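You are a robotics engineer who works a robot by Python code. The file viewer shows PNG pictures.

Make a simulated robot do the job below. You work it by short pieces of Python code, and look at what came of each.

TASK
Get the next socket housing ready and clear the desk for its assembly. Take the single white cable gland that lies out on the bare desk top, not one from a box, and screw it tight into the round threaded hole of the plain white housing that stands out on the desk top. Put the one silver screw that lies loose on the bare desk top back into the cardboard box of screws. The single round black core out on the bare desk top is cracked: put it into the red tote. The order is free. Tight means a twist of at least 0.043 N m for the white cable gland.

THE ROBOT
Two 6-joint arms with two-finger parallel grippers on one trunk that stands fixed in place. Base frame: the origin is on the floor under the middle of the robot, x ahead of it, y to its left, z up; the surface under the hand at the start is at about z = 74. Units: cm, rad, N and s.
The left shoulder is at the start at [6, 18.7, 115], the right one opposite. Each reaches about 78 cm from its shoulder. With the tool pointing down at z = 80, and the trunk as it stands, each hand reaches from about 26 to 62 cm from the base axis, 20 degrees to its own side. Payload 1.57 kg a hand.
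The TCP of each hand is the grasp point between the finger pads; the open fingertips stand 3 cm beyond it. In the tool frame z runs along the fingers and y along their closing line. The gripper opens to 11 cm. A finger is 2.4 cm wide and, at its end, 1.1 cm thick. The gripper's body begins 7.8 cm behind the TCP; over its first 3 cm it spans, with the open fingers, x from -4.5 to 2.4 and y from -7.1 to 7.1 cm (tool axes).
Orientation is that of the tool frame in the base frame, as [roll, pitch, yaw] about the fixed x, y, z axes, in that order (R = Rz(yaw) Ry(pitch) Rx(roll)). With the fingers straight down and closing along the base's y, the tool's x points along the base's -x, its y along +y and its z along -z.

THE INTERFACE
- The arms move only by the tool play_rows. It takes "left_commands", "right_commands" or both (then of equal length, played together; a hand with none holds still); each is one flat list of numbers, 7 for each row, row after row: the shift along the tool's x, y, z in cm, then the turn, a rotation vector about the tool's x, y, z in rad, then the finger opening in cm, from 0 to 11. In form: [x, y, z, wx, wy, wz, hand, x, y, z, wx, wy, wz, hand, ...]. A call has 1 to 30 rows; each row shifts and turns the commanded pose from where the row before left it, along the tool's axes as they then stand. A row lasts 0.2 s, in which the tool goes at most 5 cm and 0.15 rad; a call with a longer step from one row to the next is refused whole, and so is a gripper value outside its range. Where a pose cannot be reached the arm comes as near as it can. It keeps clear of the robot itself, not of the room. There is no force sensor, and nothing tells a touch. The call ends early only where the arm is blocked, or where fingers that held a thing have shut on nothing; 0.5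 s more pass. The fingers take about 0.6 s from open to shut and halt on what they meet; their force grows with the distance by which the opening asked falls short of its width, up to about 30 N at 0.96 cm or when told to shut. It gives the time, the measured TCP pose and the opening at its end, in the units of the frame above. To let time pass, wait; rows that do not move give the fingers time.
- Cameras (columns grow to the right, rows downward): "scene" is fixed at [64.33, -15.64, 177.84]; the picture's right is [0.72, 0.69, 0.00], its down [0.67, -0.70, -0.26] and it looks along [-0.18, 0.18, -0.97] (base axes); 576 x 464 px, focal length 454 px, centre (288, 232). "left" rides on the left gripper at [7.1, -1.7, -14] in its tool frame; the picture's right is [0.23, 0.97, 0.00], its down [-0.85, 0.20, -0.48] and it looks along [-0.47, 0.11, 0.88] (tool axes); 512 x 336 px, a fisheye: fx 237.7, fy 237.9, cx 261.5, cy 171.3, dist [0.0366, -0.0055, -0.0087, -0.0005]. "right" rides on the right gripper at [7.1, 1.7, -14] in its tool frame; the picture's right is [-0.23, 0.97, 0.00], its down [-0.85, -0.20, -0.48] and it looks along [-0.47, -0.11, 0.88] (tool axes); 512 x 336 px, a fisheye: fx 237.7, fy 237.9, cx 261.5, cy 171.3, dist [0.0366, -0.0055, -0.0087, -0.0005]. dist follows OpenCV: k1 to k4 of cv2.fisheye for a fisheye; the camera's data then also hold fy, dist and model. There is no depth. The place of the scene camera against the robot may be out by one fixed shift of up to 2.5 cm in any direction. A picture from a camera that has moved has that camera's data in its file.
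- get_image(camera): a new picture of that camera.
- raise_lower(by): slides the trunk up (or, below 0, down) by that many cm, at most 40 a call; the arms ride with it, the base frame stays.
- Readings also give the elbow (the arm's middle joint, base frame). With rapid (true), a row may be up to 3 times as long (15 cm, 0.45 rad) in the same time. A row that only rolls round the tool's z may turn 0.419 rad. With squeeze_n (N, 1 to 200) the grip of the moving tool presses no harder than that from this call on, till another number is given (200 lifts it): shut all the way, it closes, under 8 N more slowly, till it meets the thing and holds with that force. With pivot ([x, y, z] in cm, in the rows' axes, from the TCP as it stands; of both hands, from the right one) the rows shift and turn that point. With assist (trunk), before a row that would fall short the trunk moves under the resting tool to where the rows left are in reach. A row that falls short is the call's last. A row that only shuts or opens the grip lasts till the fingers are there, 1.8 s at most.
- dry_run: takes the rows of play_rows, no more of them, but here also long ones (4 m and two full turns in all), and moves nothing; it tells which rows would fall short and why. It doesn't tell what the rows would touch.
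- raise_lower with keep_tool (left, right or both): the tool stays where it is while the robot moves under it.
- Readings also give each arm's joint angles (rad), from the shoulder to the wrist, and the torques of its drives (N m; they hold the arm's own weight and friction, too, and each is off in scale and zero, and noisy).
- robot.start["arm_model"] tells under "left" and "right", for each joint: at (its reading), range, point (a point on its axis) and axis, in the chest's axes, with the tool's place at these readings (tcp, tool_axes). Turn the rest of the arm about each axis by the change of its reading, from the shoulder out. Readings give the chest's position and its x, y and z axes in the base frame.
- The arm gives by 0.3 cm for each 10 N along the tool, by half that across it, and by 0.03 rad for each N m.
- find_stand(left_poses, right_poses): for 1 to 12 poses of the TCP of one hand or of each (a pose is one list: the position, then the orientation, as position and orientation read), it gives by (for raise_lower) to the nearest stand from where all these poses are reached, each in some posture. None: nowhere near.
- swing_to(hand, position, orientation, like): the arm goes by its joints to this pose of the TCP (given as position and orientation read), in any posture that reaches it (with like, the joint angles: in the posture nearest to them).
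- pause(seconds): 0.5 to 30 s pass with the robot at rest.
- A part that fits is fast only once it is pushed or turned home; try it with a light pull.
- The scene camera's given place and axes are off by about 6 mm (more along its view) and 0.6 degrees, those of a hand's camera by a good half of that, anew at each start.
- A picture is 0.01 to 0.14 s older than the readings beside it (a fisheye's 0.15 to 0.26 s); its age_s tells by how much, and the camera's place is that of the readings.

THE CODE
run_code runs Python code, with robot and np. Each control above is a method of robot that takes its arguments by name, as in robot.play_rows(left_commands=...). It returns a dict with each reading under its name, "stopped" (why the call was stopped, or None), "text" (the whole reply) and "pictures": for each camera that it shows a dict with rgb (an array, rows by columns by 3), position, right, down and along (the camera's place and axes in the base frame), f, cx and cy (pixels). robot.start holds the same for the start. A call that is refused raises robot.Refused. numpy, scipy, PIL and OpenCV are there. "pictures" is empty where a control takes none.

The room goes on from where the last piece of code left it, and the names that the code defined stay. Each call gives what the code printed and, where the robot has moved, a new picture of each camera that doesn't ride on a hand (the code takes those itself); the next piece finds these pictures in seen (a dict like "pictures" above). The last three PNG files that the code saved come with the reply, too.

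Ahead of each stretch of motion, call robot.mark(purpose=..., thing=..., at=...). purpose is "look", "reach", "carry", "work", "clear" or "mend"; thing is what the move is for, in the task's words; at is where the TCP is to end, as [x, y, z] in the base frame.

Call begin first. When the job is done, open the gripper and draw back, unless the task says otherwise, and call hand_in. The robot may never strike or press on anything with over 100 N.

Request:
begin()

```text
The code runs in /workdir/runs/start0.
time: 0.0
left_position: [41.4, 15.55, 108.06]
left_orientation: [3.141, 0.0, 3.14]
left_finger_gap: 11.0
left_joint angles: [-0.087, 0.3, 0.0, 1.763, 0.0, 1.079, 0.087]
left_joint torques: [-0.29, -7.42, -0.35, -4.23, -0.06, 0.14, -0.01]
left_elbow: [17.6, 17.9, 141.18]
right_position: [43.09, -17.83, 113.17]
right_orientation: [3.141, -0.002, 3.141]
right_finger_gap: 10.98
right_joint angles: [-0.024, 0.309, 0.0, 1.534, 0.0, 1.297, 0.024]
right_joint torques: [-0.23, -9.17, 0.14, -4.36, 0.03, 0.03, 0.0]
right_elbow: [17.84, -18.46, 140.95]
trunk travel left (down, up): [-67.8, 31.2]
chest position: [0.0, -0.03, 114.99]
chest axes: [[1.0, -0.0002, -0.0012], [0.0002, 1.0, 0.0001], [0.0012, -0.0001, 1.0]]
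at 0 s; pictures: scene
```

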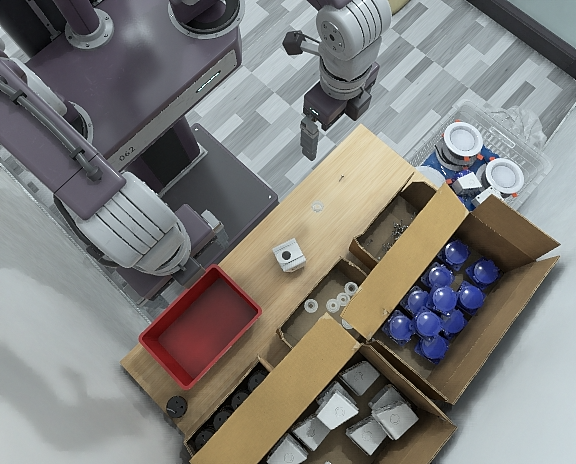

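```python
from PIL import Image
import cv2, json
print({k:v for k,v in robot.start.items() if k not in ('pictures','text')})
P={}
for c in ['scene','left','right']:
    r=robot.get_image(camera=c)
    P[c]=r['pictures'][c]
    print(c,{k:v for k,v in P[c].items() if k!='rgb'})
def save(p,name,box=None,s=2):
    im=Image.fromarray(p['rgb'] if isinstance(p,dict) else p)
    if box: im=im.crop(box)
    im=im.resize((int(im.width*s),int(im.height*s)),Image.BICUBIC)
    im.save(name)
save(P['scene'],'a.png',(110,110,470,464),3.5)
save(P['left'],'b.png',None,2.5)
save(P['right'],'c.png',None,2.5)
```

```text
{'stopped': None, 'time': 0.0, 'left_position': [41.4, 15.55, 108.06], 'left_orientation': [3.141, 0.0, 3.14], 'left_finger_gap': 11.0, 'left_joint angles': [-0.087, 0.3, 0.0, 1.763, 0.0, 1.079, 0.087], 'left_joint torques': [-0.29, -7.42, -0.35, -4.23, -0.06, 0.14, -0.01], 'left_elbow': [17.6, 17.9, 141.18], 'right_position': [43.09, -17.83, 113.17], 'right_orientation': [3.141, -0.002, 3.141], 'right_finger_gap': 10.98, 'right_joint angles': [-0.024, 0.309, 0.0, 1.534, 0.0, 1.297, 0.024], 'right_joint torques': [-0.23, -9.17, 0.14, -4.36, 0.03, 0.03, 0.0], 'right_elbow': [17.84, -18.46, 140.95], 'trunk travel left (down, up)': [-67.8, 31.2], 'chest position': [0.0, -0.03, 114.99], 'chest axes': [[1.0, -0.0002, -0.0012], [0.0002, 1.0, 0.0001], [0.0012, -0.0001, 1.0]], 'arm_model': {'left': {'at': [-0.08744, 0.3002, 0.0, 1.76348, 0.0, 1.07792, 0.08709], 'range': [[-2.25147, 2.25147], [-0.31416, 2.70526], [0.0, 0.0], [0.03491, 2.56563], [-2.86234, 2.86234], [-0.95993, 2.00713], [-3.00197, 3.00197]], 'point': [[5.88, 18.74, -9.96], [5.86, 18.74, 0.04], [8.38, 18.52, 8.23], [17.43, 17.73, 26.36], [26.06, 16.97, 25.5], [41.07, 15.66, 17.44], [41.07, 15.66, 10.44]], 'axis': [[-0.0012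, 0.0001, 1.0], [0.0873, 0.9962, 0.0], [0.0, 0.0, 0.0], [0.0873, 0.9962, 0.0], [-0.8782, 0.0769, 0.472], [0.0873, 0.9962, 0.0], [-0.0012, 0.0001, 1.0]], 'slides': [False, False, False, False, False, False, False], 'tcp': [41.1, 15.66, -6.86], 'tool_axes': [[-1.0, 0.0003, -0.0012], [0.0003, 1.0, -0.0001], [0.0012, -0.0001, -1.0]]}, 'right': {'at': [-0.02426, 0.30962, 0.0, 1.53467, 0.0, 1.29748, 0.02443], 'range': [[-2.25147, 2.25147], [-0.31416, 2.70526], [0.0, 0.0], [0.03491, 2.56563], [-2.86234, 2.86234], [-0.95993, 2.00713], [-3.00197, 3.00197]], 'point': [[5.88, -18.73, -9.96], [5.86, -18.73, 0.04], [8.47, -18.67, 8.21], [17.71, -18.44, 26.25], [26.35, -18.23, 27.3], [42.81, -17.83, 22.71], [42.82, -17.83, 15.71]], 'axis': [[0.0012, -0.0001, -1.0], [-0.0242, 0.9997, -0.0001], [0.0, 0.0, 0.0], [-0.0242, 0.9997, -0.0001], [0.9629, 0.0233, -0.2688], [-0.0243, 0.9997, -0.0001], [0.0011, -0.0001, -1.0]], 'slides': [False, False, False, False, False, False, False], 'tcp': [42.84, -17.84, -1.59], 'tool_axes': [[-1.0, 0.0002, -0.0011], [0.0002, 1.0, -0.0001], [0.0011, -0.0001, -1.0]]}}}
scene {'position': array([ 64.33, -15.64, 177.84]), 'right': array([0.7214, 0.6925, 0.    ]), 'down': array([ 0.6694, -0.6973, -0.2563]), 'along': array([-0.1775,  0.1849, -0.9666]), 'f': 454.0, 'cx': 288.0, 'cy': 232.0, 'age_s': 0.092}
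left {'position': array([ 34.2 ,  13.88, 122.18]), 'right': array([-0.228 ,  0.9737, -0.0011]), 'down': array([0.8556, 0.201 , 0.477 ]), 'along': array([ 0.4647,  0.1077, -0.8789]), 'f': 237.7, 'cx': 261.5, 'cy': 171.3, 'fy': 237.9, 'dist': array([ 0.0366, -0.0055, -0.0087, -0.0005]), 'model': 'fisheye', 'age_s': 0.166}
right {'position': array([ 35.9 , -16.07, 127.38]), 'right': array([2.264e-01, 9.741e-01, 5.000e-04]), 'down': array([ 0.8553, -0.199 ,  0.4784]), 'along': array([ 0.4661, -0.1079, -0.8781]), 'f': 237.7, 'cx': 261.5, 'cy': 171.3, 'fy': 237.9, 'dist': array([ 0.0366, -0.0055, -0.0087, -0.0005]), 'model': 'fisheye', 'age_s': 0.176}
at 0 s; pictures: a.png, b.png, c.png
```

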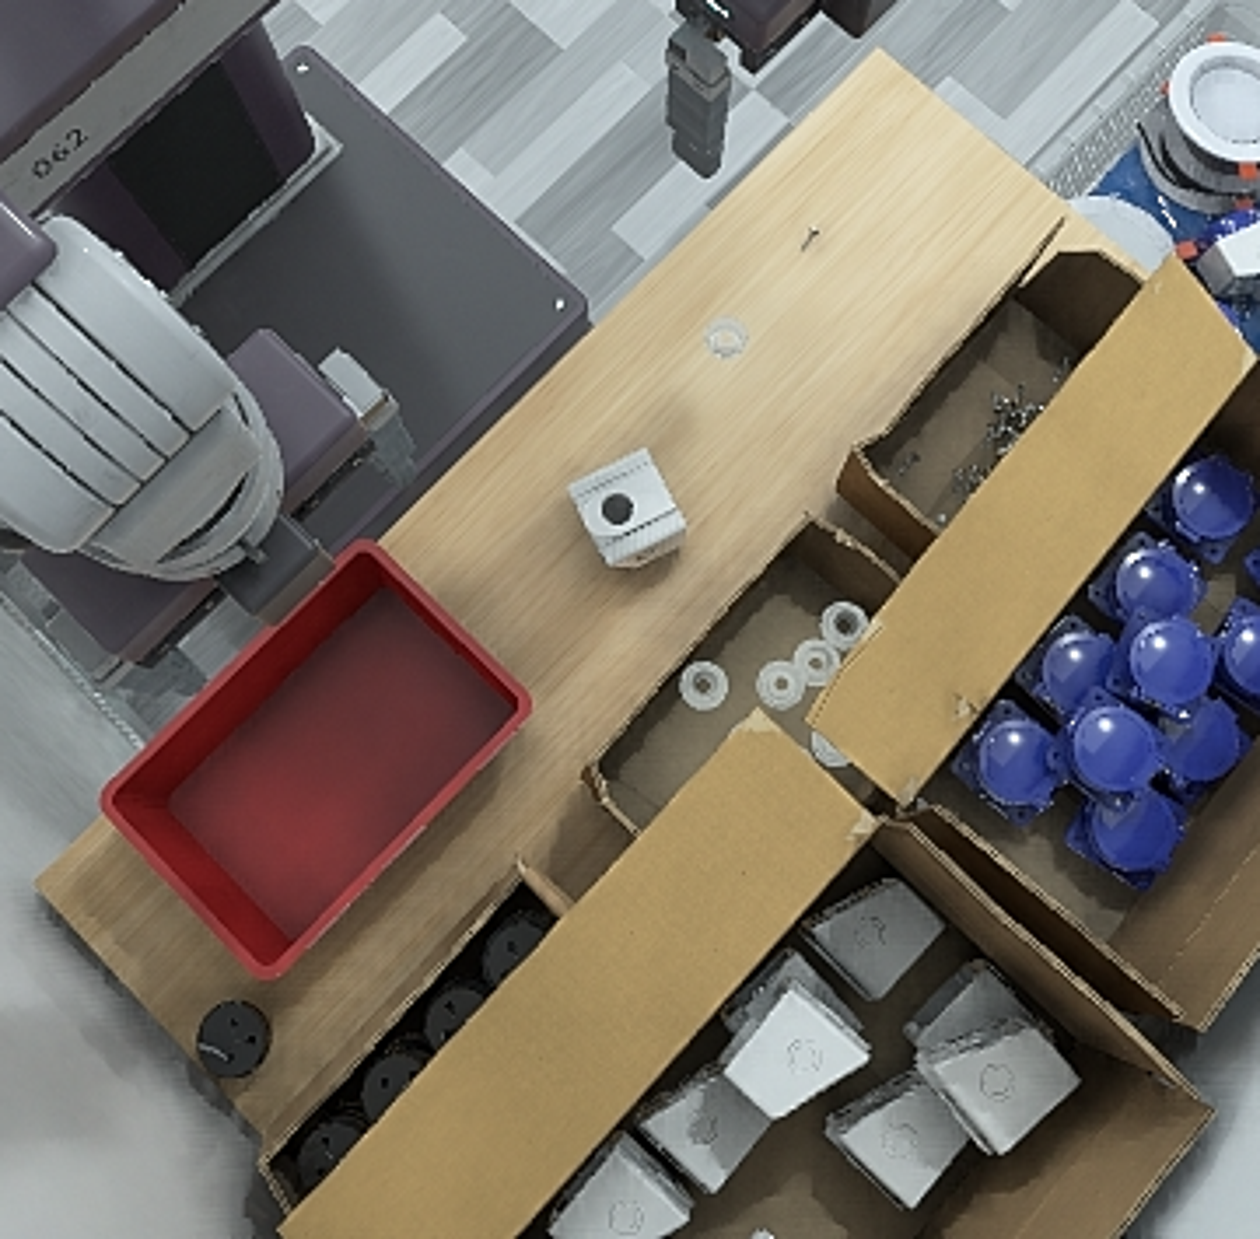

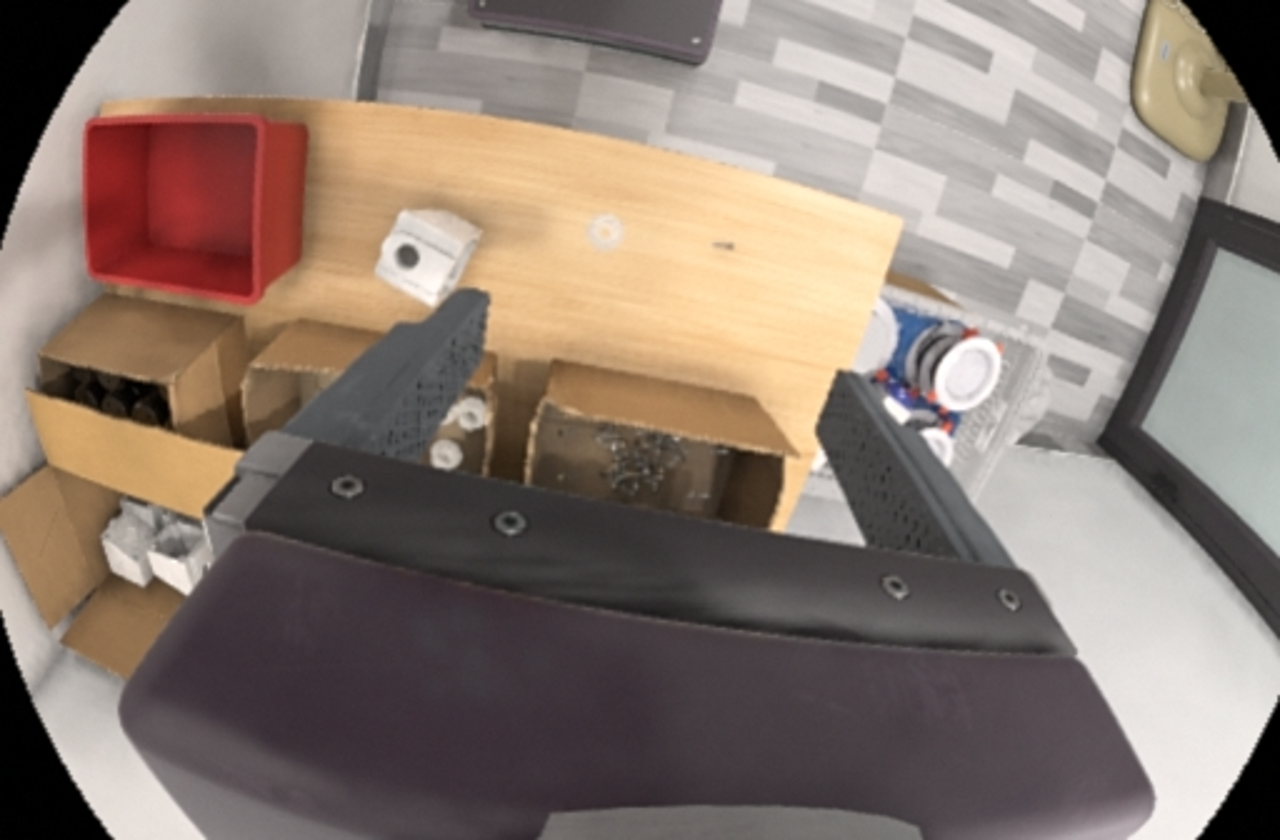

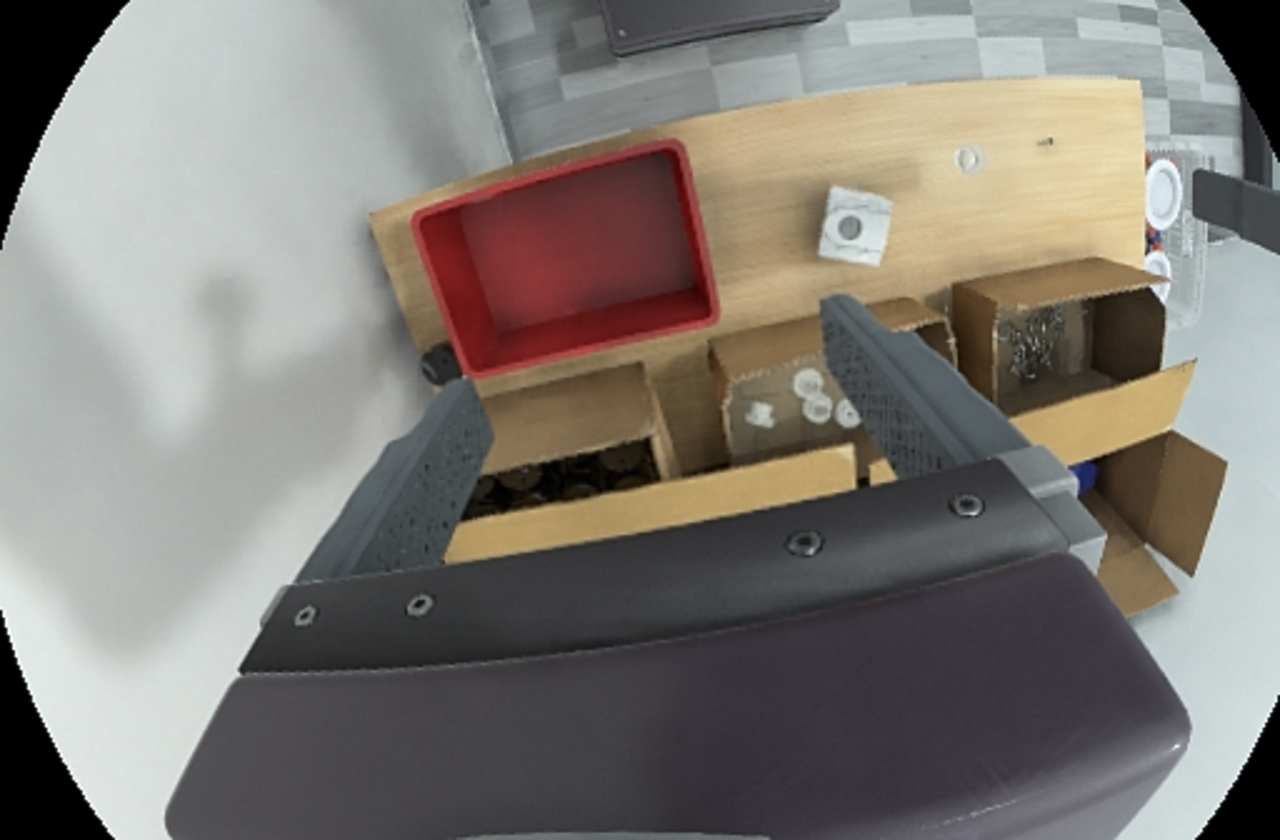

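```python
from scipy.spatial.transform import Rotation as Rot
from scipy.optimize import least_squares
from PIL import ImageDraw
def grab(c,n=6):
    ps=[robot.get_image(camera=c)['pictures'][c] for i in range(n)]
    p=dict(ps[-1]); p['rgb']=np.clip(np.mean([q['rgb'].astype(float) for q in ps],0)+.5,0,255).astype(np.uint8)
    return p
def ray(p,u,v):
    if p.get('model')=='fisheye':
        x=(u-p['cx'])/p['f']; y=(v-p['cy'])/p['fy']; td=np.hypot(x,y); k=p['dist']; t=td
        for i in range(20):
            t=t-(t*(1+k[0]*t**2+k[1]*t**4+k[2]*t**6+k[3]*t**8)-td)/(1+3*k[0]*t**2+5*k[1]*t**4+7*k[2]*t**6+9*k[3]*t**8)
        s=np.sin(t)/max(td,1e-9); d=np.array([x*s,y*s,np.cos(t)])
    else:
        d=np.array([(u-p['cx'])/p['f'],(v-p['cy'])/p['f'],1])
    w=d[0]*np.array(p['right'])+d[1]*np.array(p['down'])+d[2]*np.array(p['along'])
    return np.array(p['position'],float),w/np.linalg.norm(w)
def proj(p,X):
    d=np.array(X,float)-p['position']; x=d@p['right']; y=d@p['down']; z=d@p['along']
    if p.get('model')=='fisheye':
        r=np.hypot(x,y); t=np.arctan2(r,z); k=p['dist']; td=t*(1+k[0]*t**2+k[1]*t**4+k[2]*t**6+k[3]*t**8)
        return np.stack([p['cx']+p['f']*td*x/r,p['cy']+p['fy']*td*y/r],-1)
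    return np.stack([p['cx']+p['f']*x/z,p['cy']+p['f']*y/z],-1)
def onz(p,u,v,z):
    o,d=ray(p,u,v); return o+d*(z-o[2])/d[2]
def tri(obs):
    A=np.zeros((3,3)); b=np.zeros(3); rs=[ray(*o) for o in obs]
    for o,d in rs:
        M=np.eye(3)-np.outer(d,d); A+=M; b+=M@o
    X=np.linalg.solve(A,b)
    return X.round(2),[round(float(np.linalg.norm(np.cross(X-o,d))),2) for o,d in rs]
def crop(p,box,s,step=10,pts=None,gamma=1):
    a=p['rgb']
    if gamma!=1: a=(255*(a/255.)**gamma).astype(np.uint8)
    im=Image.fromarray(a).crop(box); im=im.resize((int(im.width*s),int(im.height*s)),Image.BICUBIC)
    d=ImageDraw.Draw(im)
    for u in range((box[0]//step+1)*step,box[2],step):
        x=(u+.5-box[0])*s; d.line([x,0,x,8],fill=(0,0,255)); d.text((x+2,8),str(u),fill=(0,0,255))
    for v in range((box[1]//step+1)*step,box[3],step):
        y=(v+.5-box[1])*s; d.line([0,y,8,y],fill=(0,0,255)); d.text((10,y-4),str(v),fill=(0,0,255))
    if pts is not None:
        for q in pts:
            x=(q[0]+.5-box[0])*s; y=(q[1]+.5-box[1])*s; d.ellipse([x-1.5,y-1.5,x+1.5,y+1.5],fill=(255,0,255))
    return im
def sheet(ims,name,cols=None):
    cols=cols or len(ims); w=max(i.width for i in ims); h=max(i.height for i in ims); rows=-(-len(ims)//cols)
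    S=Image.new('RGB',(w*cols,h*rows))
    for k,i in enumerate(ims): S.paste(i,((k%cols)*w,(k//cols)*h))
    S.save(name)
S0=grab('scene');L0=grab('left');R0=grab('right')
sheet([crop(S0,(264,232,314,282),10),crop(L0,(146,76,196,126),10),crop(R0,(316,66,366,116),10)],'a.png')
sheet([crop(S0,(305,195,330,220),20,5),crop(L0,(230,80,255,105),20,5),crop(R0,(375,51,400,76),20,5),crop(S0,(330,166,355,191),20,5),crop(L0,(277,85,302,110),20,5),crop(R0,(406,45,431,70),20,5)],'b.png',3)
sheet([crop(S0,(146,376,216,446),10,gamma=.7),crop(R0,(140,110,210,180),10,gamma=.7)],'c.png')
```

```text
at 0 s; pictures: a.png, b.png, c.png
```

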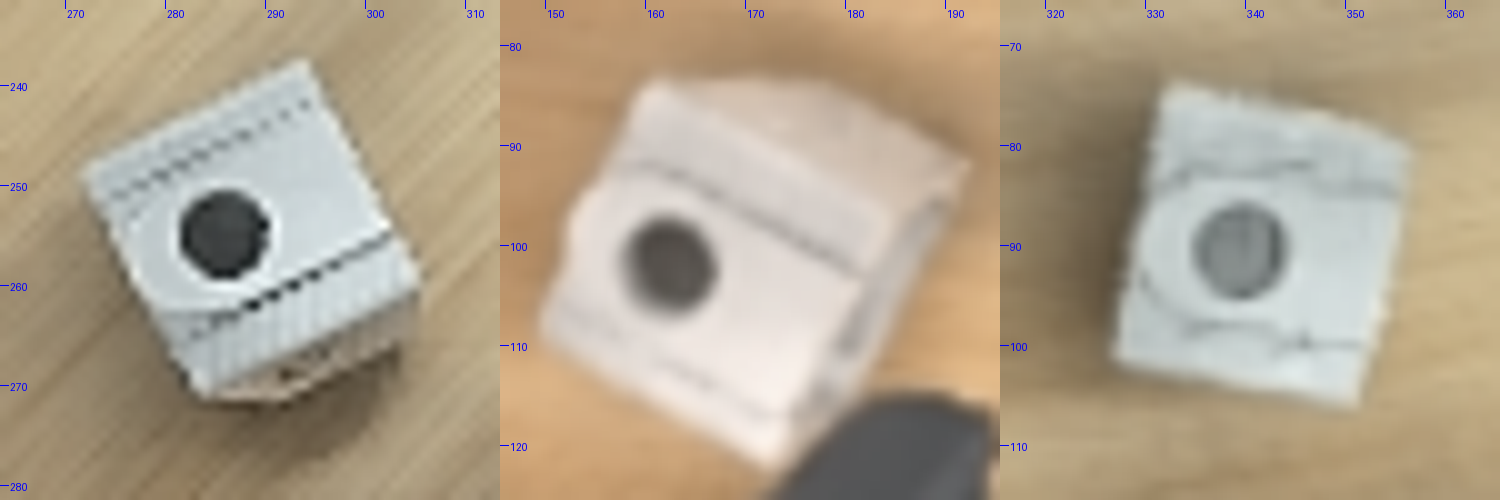

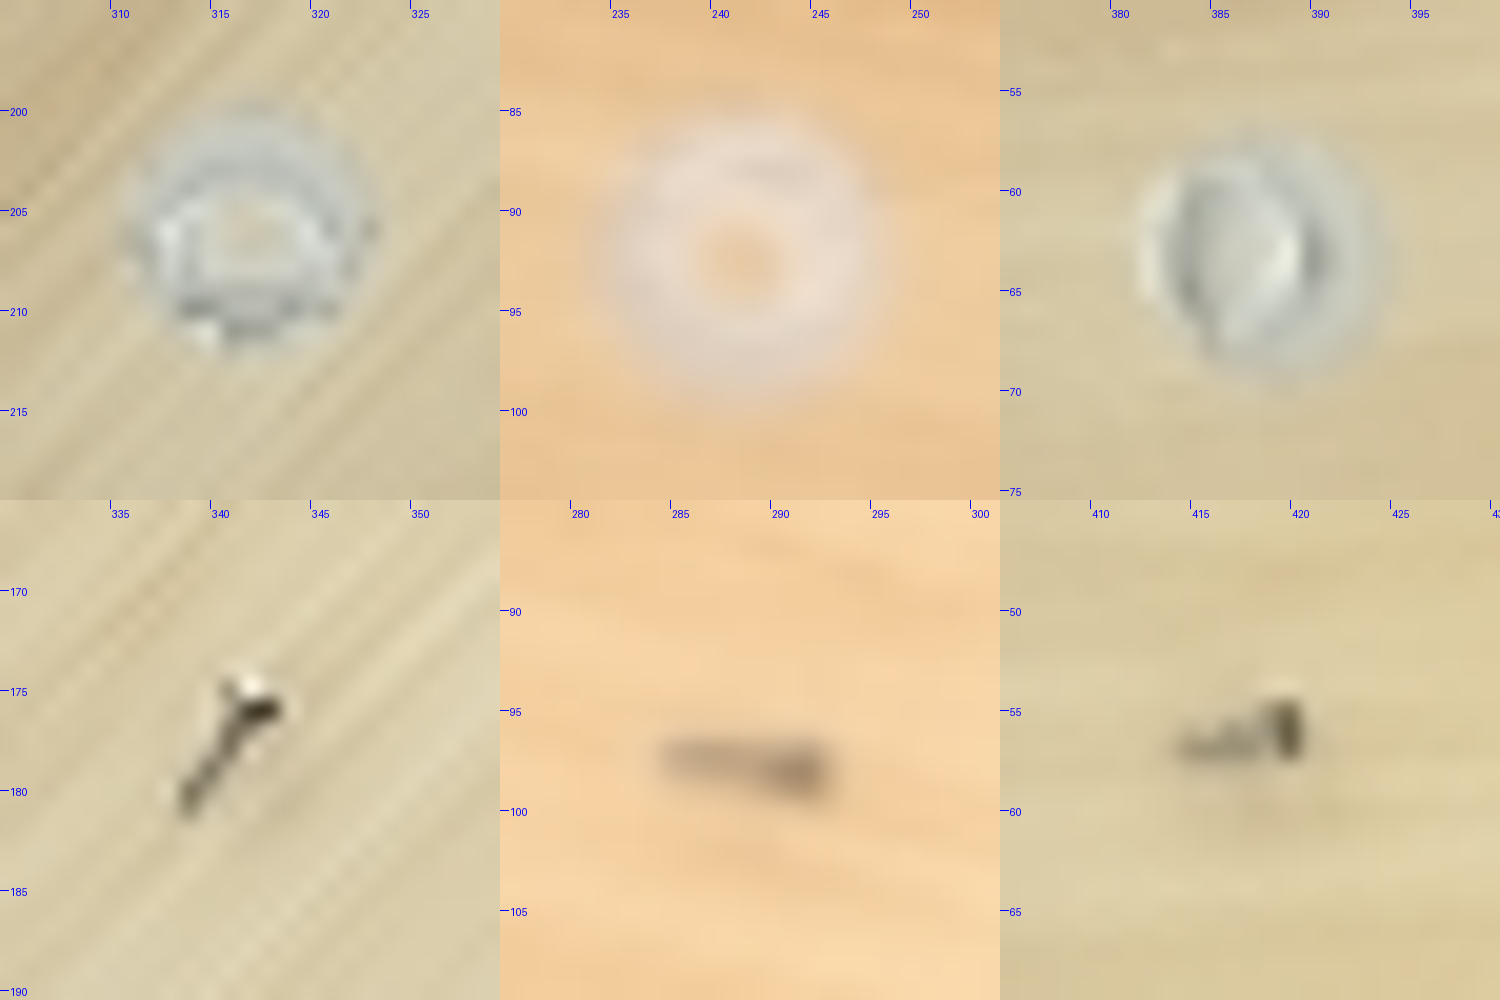

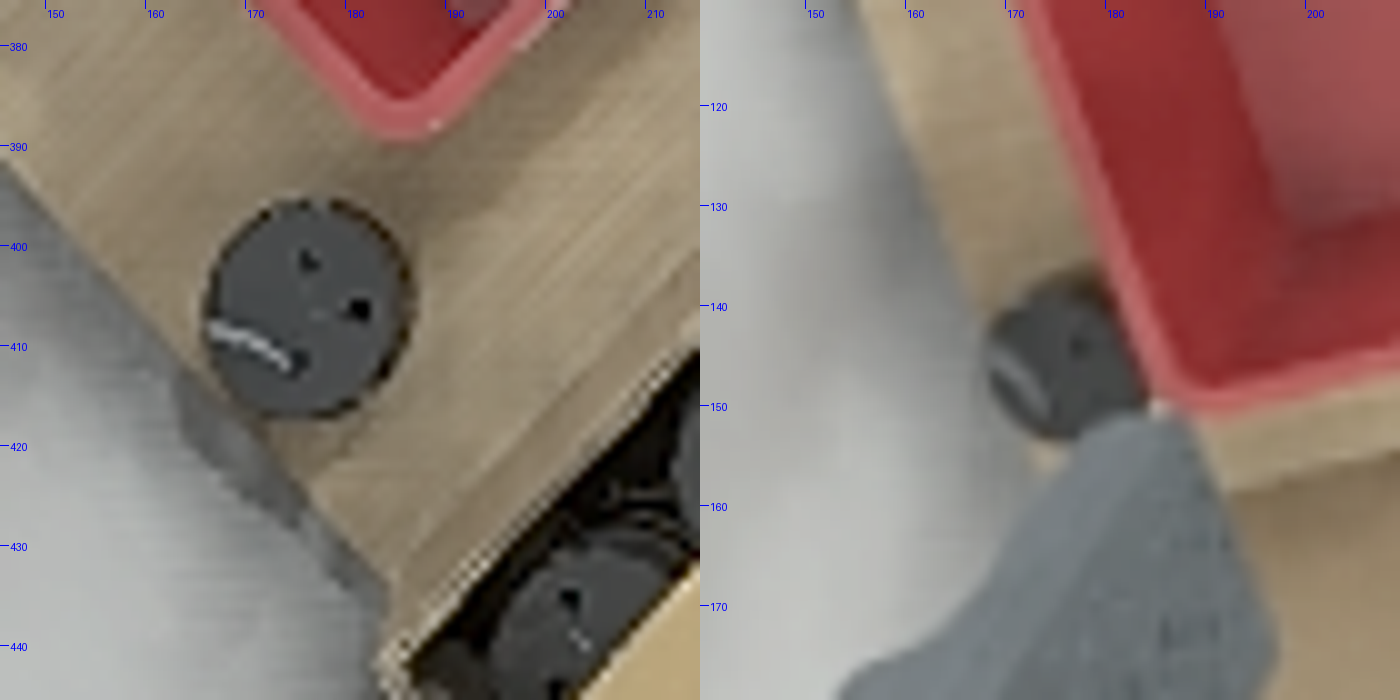

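```python
F={'hole':[(285.9,254.8),(162.3,102.1),(339.4,90.5)],
'h_a':[(271.5,248.5),(160,83.5),(332,73.5)],
'h_c':[(283,271),(149.3,108.5),(326.7,101.5)],
'h_d':[(305.5,259.5),(172.5,122.5),(351.2,106)],
'gland':[(317,206),(241.5,92.5),(388,63.4)],
'screwhead':[(342,175.6),(292,98),(419.7,56)],
'screwtip':[(338.7,180.7),(284.6,97.2),(414.3,57)],
'deskcornerL':[(110+878/3.5-.5,110+47/3.5-.5),(903/2.5-.5,217/2.5-.5),(1141/2.5-.5,80/2.5-.5)],
'deskcornerR':[(110+35/3.5-.5,110+882/3.5-.5),(102/2.5-.5,102/2.5-.5),(370/2.5-.5,214/2.5-.5)],
'tote_nl':[(110+363/3.5-.5,110+540/3.5-.5),(264/2.5-.5,117/2.5-.5),(682/2.5-.5,140/2.5-.5)],
'tote_fl':[(110+531/3.5-.5,110+705/3.5-.5),(258/2.5-.5,303/2.5-.5),(718/2.5-.5,321/2.5-.5)],
'tote_fr':[(110+270/3.5-.5,110+979/3.5-.5),(88/2.5-.5,276/2.5-.5),(470/2.5-.5,378/2.5-.5)],
'tote_nr':[(110+101/3.5-.5,110+800/3.5-.5),(87/2.5-.5,121/2.5-.5),(413/2.5-.5,215/2.5-.5)],
'sbox_nr_top':[(110+857/3.5-.5,110+447/3.5-.5),(543/2.5-.5,401/2.5-.5),(997/2.5-.5,309/2.5-.5)],
'sbox_nl_top':[(110+1063/3.5-.5,110+219/3.5-.5),(795/2.5-.5,455/2.5-.5),(1168/2.5-.5,279/2.5-.5)],
}
for k,v in F.items():
    print(k,'LR',tri([(L0,*v[1]),(R0,*v[2])]),'all',tri([(S0,*v[0]),(L0,*v[1]),(R0,*v[2])]))
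print('core crack',tri([(S0,174.2,412),(R0,174,150.8)]),tri([(S0,176.3,401.6),(R0,177.3,144)]))
print('flap corner',tri([(S0,110+1175/3.5,110+255/3.5),(R0,1197/2.5,359/2.5)]))
print('flap corner2',tri([(S0,110+806/3.5,110+720/3.5),(R0,870/2.5,463/2.5)]))
print('flap corner3',tri([(S0,110+757/3.5,110+709/3.5),(R0,853/2.5,444/2.5)]))
print('corebox',tri([(S0,110+520/3.5,110+860/3.5),(R0,655/2.5,432/2.5),(L0,170/2.5,380/2.5)]))
crop(S0,(330,150,510,330),6).save('a.png')
crop(S0,(0,200,300,464),4,20).save('b.png')
crop(R0,(340,80,512,200),7).save('c.png')
```

```text
hole LR (array([46.39, -2.31, 80.17]), [0.02, 0.02]) all (array([47.7 , -1.79, 78.15]), [1.96, 1.48, 0.83])
h_a LR (array([42.87, -3.26, 79.88]), [0.11, 0.11]) all (array([44.11, -2.83, 77.81]), [2.06, 1.4, 1.05])
h_c LR (array([48.3 , -5.17, 79.61]), [0.07, 0.07]) all (array([49.71, -4.78, 77.53]), [1.95, 1.51, 0.78])
h_d LR (array([50.18, -0.  , 79.79]), [0.03, 0.03]) all (array([51.68,  0.59, 77.56]), [1.84, 1.49, 0.8])
gland LR (array([42.79, 11.81, 75.46]), [0.04, 0.04]) all (array([44.02, 13.04, 72.6 ]), [1.88, 1.54, 0.87])
screwhead LR (array([41.78, 21.92, 74.24]), [0.06, 0.06]) all (array([42.95, 23.95, 70.62]), [1.66, 1.54, 0.87])
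screwtip LR (array([42.01, 20.47, 73.88]), [0.02, 0.02]) all (array([43.2 , 22.38, 70.37]), [1.72, 1.55, 0.88])
deskcornerL LR (array([35.38, 35.08, 74.68]), [0.14, 0.14]) all (array([36.14, 39.05, 69.39]), [1.61, 1.67, 1.07])
deskcornerR LR (array([ 35.65, -43.36,  74.32]), [0.05, 0.05]) all (array([ 36.62, -43.79,  73.01]), [2.13, 1.23, 0.95])
tote_nl LR (array([ 36.92, -14.32,  82.5 ]), [0.11, 0.11]) all (array([ 37.88, -14.24,  81.1 ]), [2.03, 1.34, 0.81])
tote_fl LR (array([ 51.4 , -14.5 ,  82.26]), [0.01, 0.01]) all (array([ 52.81, -14.45,  80.51]), [1.84, 1.37, 0.75])
tote_fr LR (array([ 51.23, -35.53,  82.92]), [0.03, 0.03]) all (array([ 52.69, -36.09,  81.27]), [2.14, 1.38, 0.92])
tote_nr LR (array([ 36.97, -35.53,  82.69]), [0.02, 0.02]) all (array([ 37.96, -35.82,  81.49]), [2.13, 1.23, 0.97])
sbox_nr_top LR (array([54.95, 10.  , 82.2 ]), [0.06, 0.06]) all (array([56.68, 11.19, 79.89]), [1.69, 1.53, 0.69])
sbox_nl_top LR (array([54.09, 29.42, 84.07]), [0.03, 0.03]) all (array([56.43, 32.49, 80.27]), [1.18, 1.42, 1.09])
core crack (array([ 54.53, -42.9 ,  72.03]), [1.13, 1.13]) (array([ 53.16, -41.37,  71.55]), [1.27, 1.27])
flap corner (array([63.89, 34.84, 84.39]), [0.75, 0.75])
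flap corner2 (array([67.05, -3.09, 83.59]), [0.1, 0.1])
flap corner3 (array([64.55, -4.63, 83.75]), [0.1, 0.1])
corebox (array([ 59.18, -21.17,  85.38]), [1.77, 0.56, 1.4])
at 0 s; pictures: a.png, b.png, c.png
```

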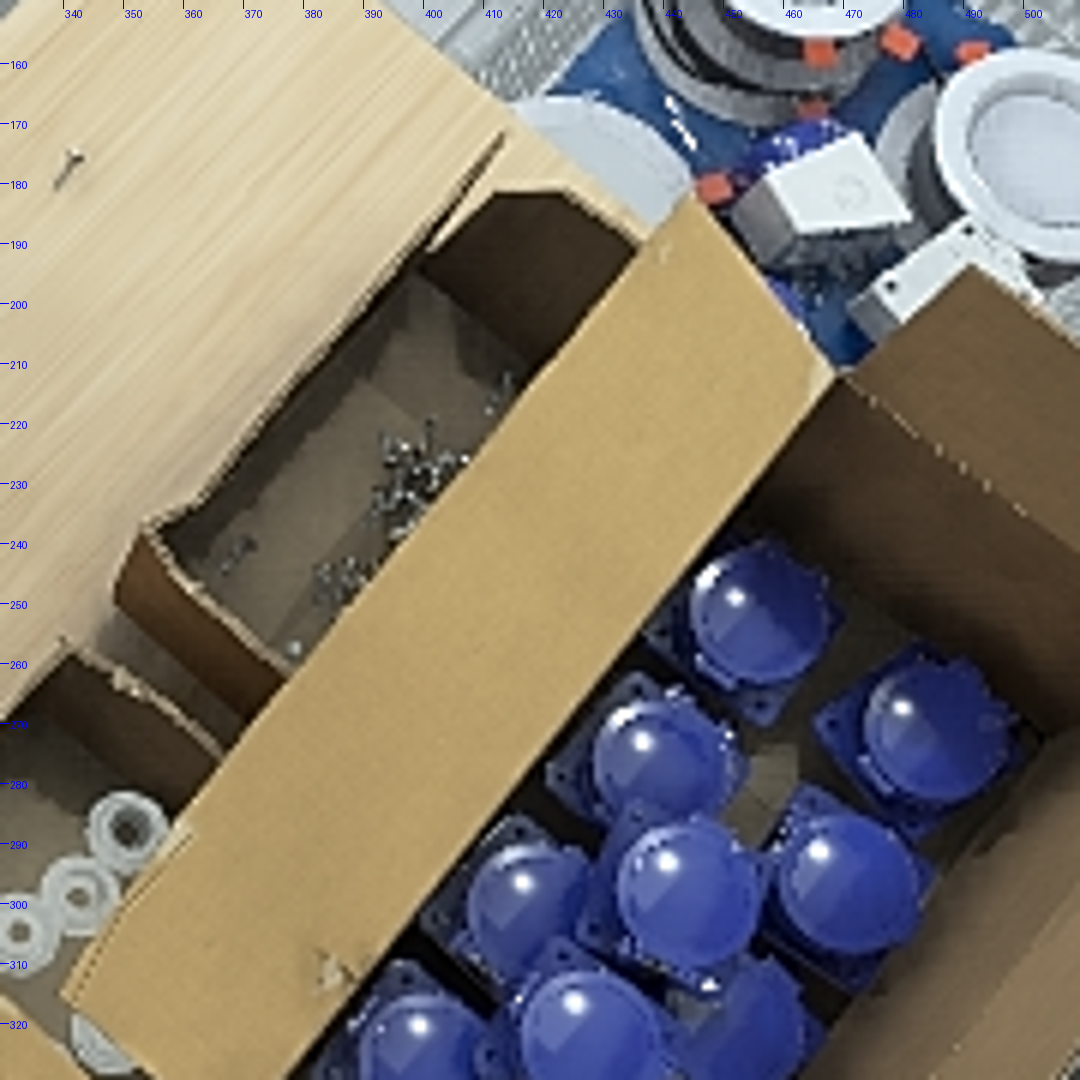

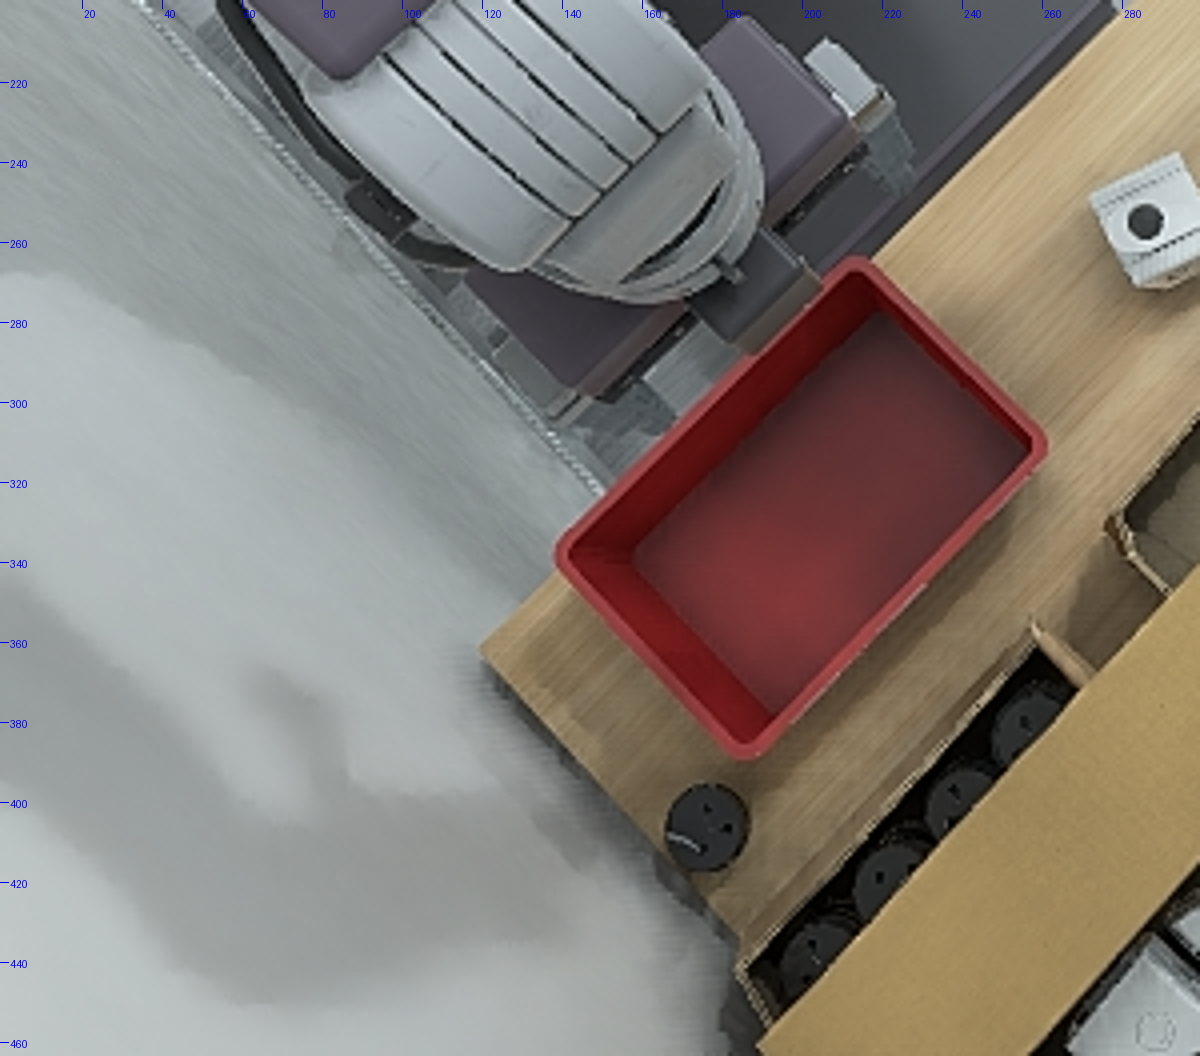

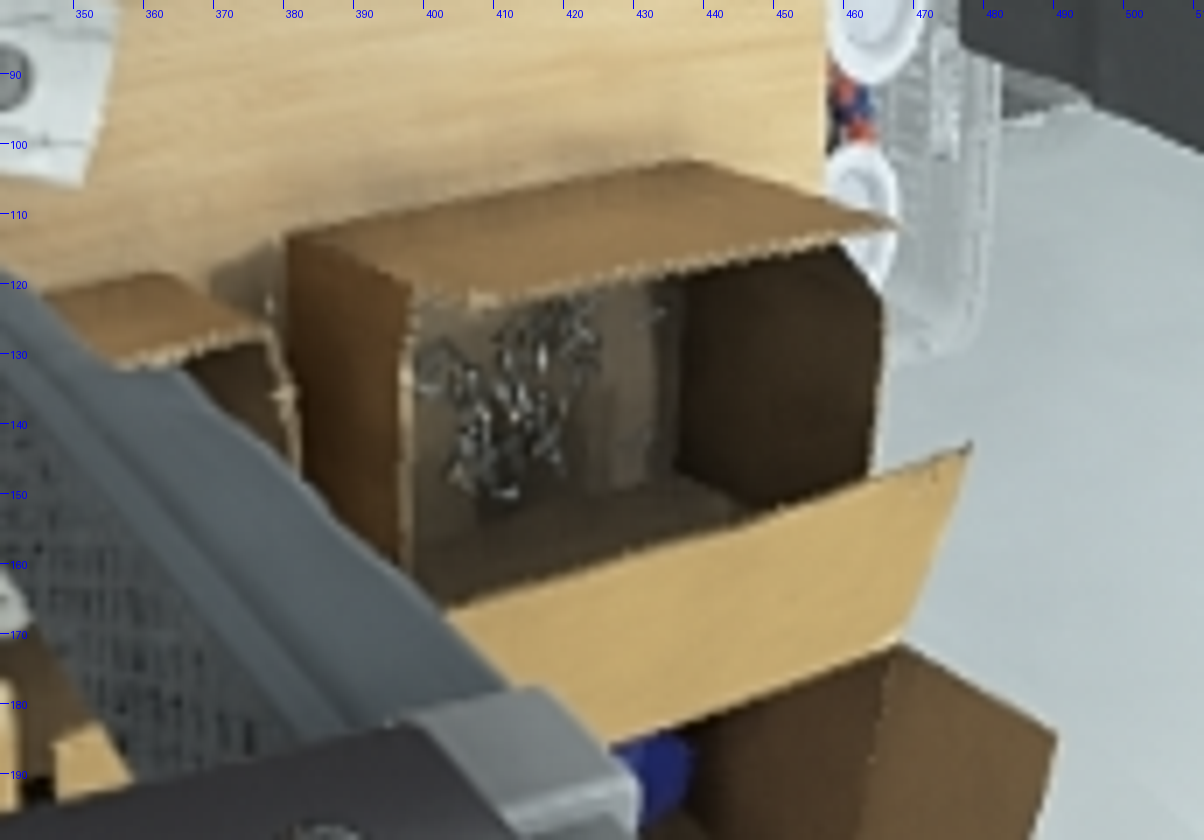

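```python
keys=[k for k in F if not k.startswith('sbox')]
XL={k:tri([(L0,*F[k][1]),(R0,*F[k][2])])[0] for k in keys}
def adj(p,x):
    q=dict(p); R=Rot.from_rotvec(x[3:6]).as_matrix()
    q['position']=np.array(p['position'])+x[:3]
    for a in('right','down','along'): q[a]=R@np.array(p[a])
    return q
def res(x):
    q=adj(S0,x)
    return np.concatenate([np.concatenate([(proj(q,XL[k])-F[k][0])/0.7 for k in keys]),x[:3]/2,x[3:]/0.01])
sol=least_squares(res,np.zeros(6)); xs=sol.x; print(xs,res(xs).round(1))
S1=adj(S0,xs)
for k,v in F.items(): print(k,tri([(S1,*v[0]),(L0,*v[1]),(R0,*v[2])]))
print('core crack',tri([(S1,174.2,412),(R0,174,150.8)]),tri([(S1,176.3,401.6),(R0,177.3,144)]),tri([(S1,166.3,408),(R0,168.7,145.2)]))
print('flap corner',tri([(S1,444.5,181.5),(R0,478,143)]))
print('flap corner b',tri([(S1,469,211.5),(R0,468,171.5)]))
print('flap corner2',tri([(S1,339.5,315),(R0,347.3,186)]))
print('flap corner3',tri([(S1,110+757/3.5,110+709/3.5),(R0,853/2.5,444/2.5)]))
print('flap corner4',tri([(S1,189,461),(L0,26/2.5,390/2.5)]))
print('corebox',tri([(S1,257,354),(R0,655/2.5,432/2.5),(L0,170/2.5,380/2.5)]))
print('corebox r',tri([(S1,183.5,442),(L0,39/2.5,352/2.5)]))
for z in (76,77,78): print(z,onz(S1,176.2,406.3,z), np.linalg.norm(onz(S1,165.8,406.3,z)-onz(S1,186.8,406.3,z)))
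print('core box foot', onz(R0,643/2.5,363/2.5,74),onz(R0,482/2.5,398/2.5,74),onz(L0,105/2.5,295/2.5,74))
print('gland dia',np.linalg.norm(onz(L0,234,92.5,75)-onz(L0,249.3,92.5,75)),'hole',np.linalg.norm(onz(S1,281.3,254.8,80.2)-onz(S1,290.4,254.8,80.2)))
print('screws',onz(S1,398,230,74.5), onz(L0,640/2.5,460/2.5,74.5))
print('desk right edge',onz(S1,146,391,74),onz(S1,184,435,74))
print('wall foot',onz(S1,35,203,0),onz(S1,150,323,0),onz(R0,510/2.5,160/2.5,0),onz(R0,470/2.5,5/2.5,0),onz(L0,358/2.5,98/2.5,0),onz(L0,376/2.5,98/2.5,0))
sheet([crop(R0,(290,140,350,180),12),crop(L0,(160,150,220,190),12),crop(S0,(300,278,360,318),12)],'a.png',2)
crop(L0,(0,0,200,220),5,20).save('b.png')
save(S0,'c.png',None,2.5)
```

```text
[-2.73964151e+00 -1.16582061e-01 -1.38459283e+00 -9.35264706e-03
  8.25971334e-03 -4.83033063e-04] [-0.1  0.6 -0.4 -1.2  0.1  0.2  0.5  0.5 -0.   0.1  0.4  0.4  0.1  0.6
 -2.  -0.8  0.5 -0.4  0.8 -1.2  1.3  1.2 -1.2  0.3 -0.4 -0.5 -1.4 -0.1
 -0.7 -0.9  0.8 -0. ]
hole (array([46.36, -2.28, 80.24]), [0.05, 0.02, 0.05])
h_a (array([42.94, -3.29, 79.72]), [0.08, 0.08, 0.16])
h_c (array([48.28, -5.16, 79.64]), [0.02, 0.06, 0.08])
h_d (array([ 5.012e+01, -1.000e-02,  7.988e+01]), [0.05, 0.03, 0.06])
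gland (array([42.79, 11.81, 75.47]), [0.01, 0.03, 0.04])
screwhead (array([41.74, 21.88, 74.34]), [0.04, 0.04, 0.08])
screwtip (array([41.98, 20.45, 73.99]), [0.06, 0.01, 0.06])
deskcornerL (array([35.46, 35.42, 74.19]), [0.15, 0.24, 0.12])
deskcornerR (array([ 35.64, -43.43,  74.25]), [0.04, 0.04, 0.07])
tote_nl (array([ 36.93, -14.41,  82.37]), [0.1, 0.11, 0.15])
tote_fl (array([ 51.28, -14.47,  82.44]), [0.12, 0.1, 0.08])
tote_fr (array([ 51.25, -35.47,  82.94]), [0.1, 0.03, 0.08])
tote_nr (array([ 36.99, -35.57,  82.62]), [0.05, 0.05, 0.01])
sbox_nr_top (array([54.73, 10.03, 82.57]), [0.24, 0.03, 0.25])
sbox_nl_top (array([54.2 , 29.58, 83.89]), [0.06, 0.09, 0.04])
core crack (array([ 52.17, -41.22,  77.65]), [0.07, 0.07]) (array([ 50.91, -39.76,  77.34]), [0.07, 0.07]) (array([ 50.44, -41.8 ,  77.88]), [0.02, 0.02])
flap corner (array([60.58, 30.09, 88.69]), [0.01, 0.01])
flap corner b (array([68.21, 28.63, 88.33]), [0.01, 0.01])
flap corner2 (array([63.19, -4.95, 89.24]), [0.06, 0.06])
flap corner3 (array([61.04, -6.2 , 89.12]), [0.07, 0.07])
flap corner4 (array([ 61.27, -41.87,  89.06]), [0.22, 0.22])
corebox (array([ 57.12, -20.79,  87.48]), [0.31, 0.29, 0.28])
corebox r (array([ 58.18, -41.13,  86.75]), [0.18, 0.18])
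76 [ 51.46093058 -40.66245221  76.        ] 4.389319866855284
77 [ 51.56176565 -40.41452259  77.        ] 4.345625654760028
78 [ 51.66260072 -40.16659298  78.        ] 4.301931442664776
core box foot [ 56.99355663 -22.01561126  74.        ] [ 56.83841869 -38.910238    74.        ] [ 57.21962997 -43.51267498  74.        ]
gland dia 3.0310143382952903 hole 1.9698789766622942
screws [60.17171127 20.73625573 74.5       ] [63.01310733 19.23744101 74.5       ]
desk right edge [ 44.30428016 -43.57146561  74.        ] [ 56.60110556 -43.84848916  74.        ]
wall foot [-56.25911085 -46.61743985   0.        ] [ 14.42554297 -46.15881563   0.        ] [ 34.49128662 -46.56215495   0.        ] [ -0.36254931 -45.95184517   0.        ] [ 37.02451752 -48.59915326   0.        ] [ 3.66985752e+01 -4.43443327e+01 -1.42108547e-14]
at 0 s; pictures: a.png, b.png, c.png
```

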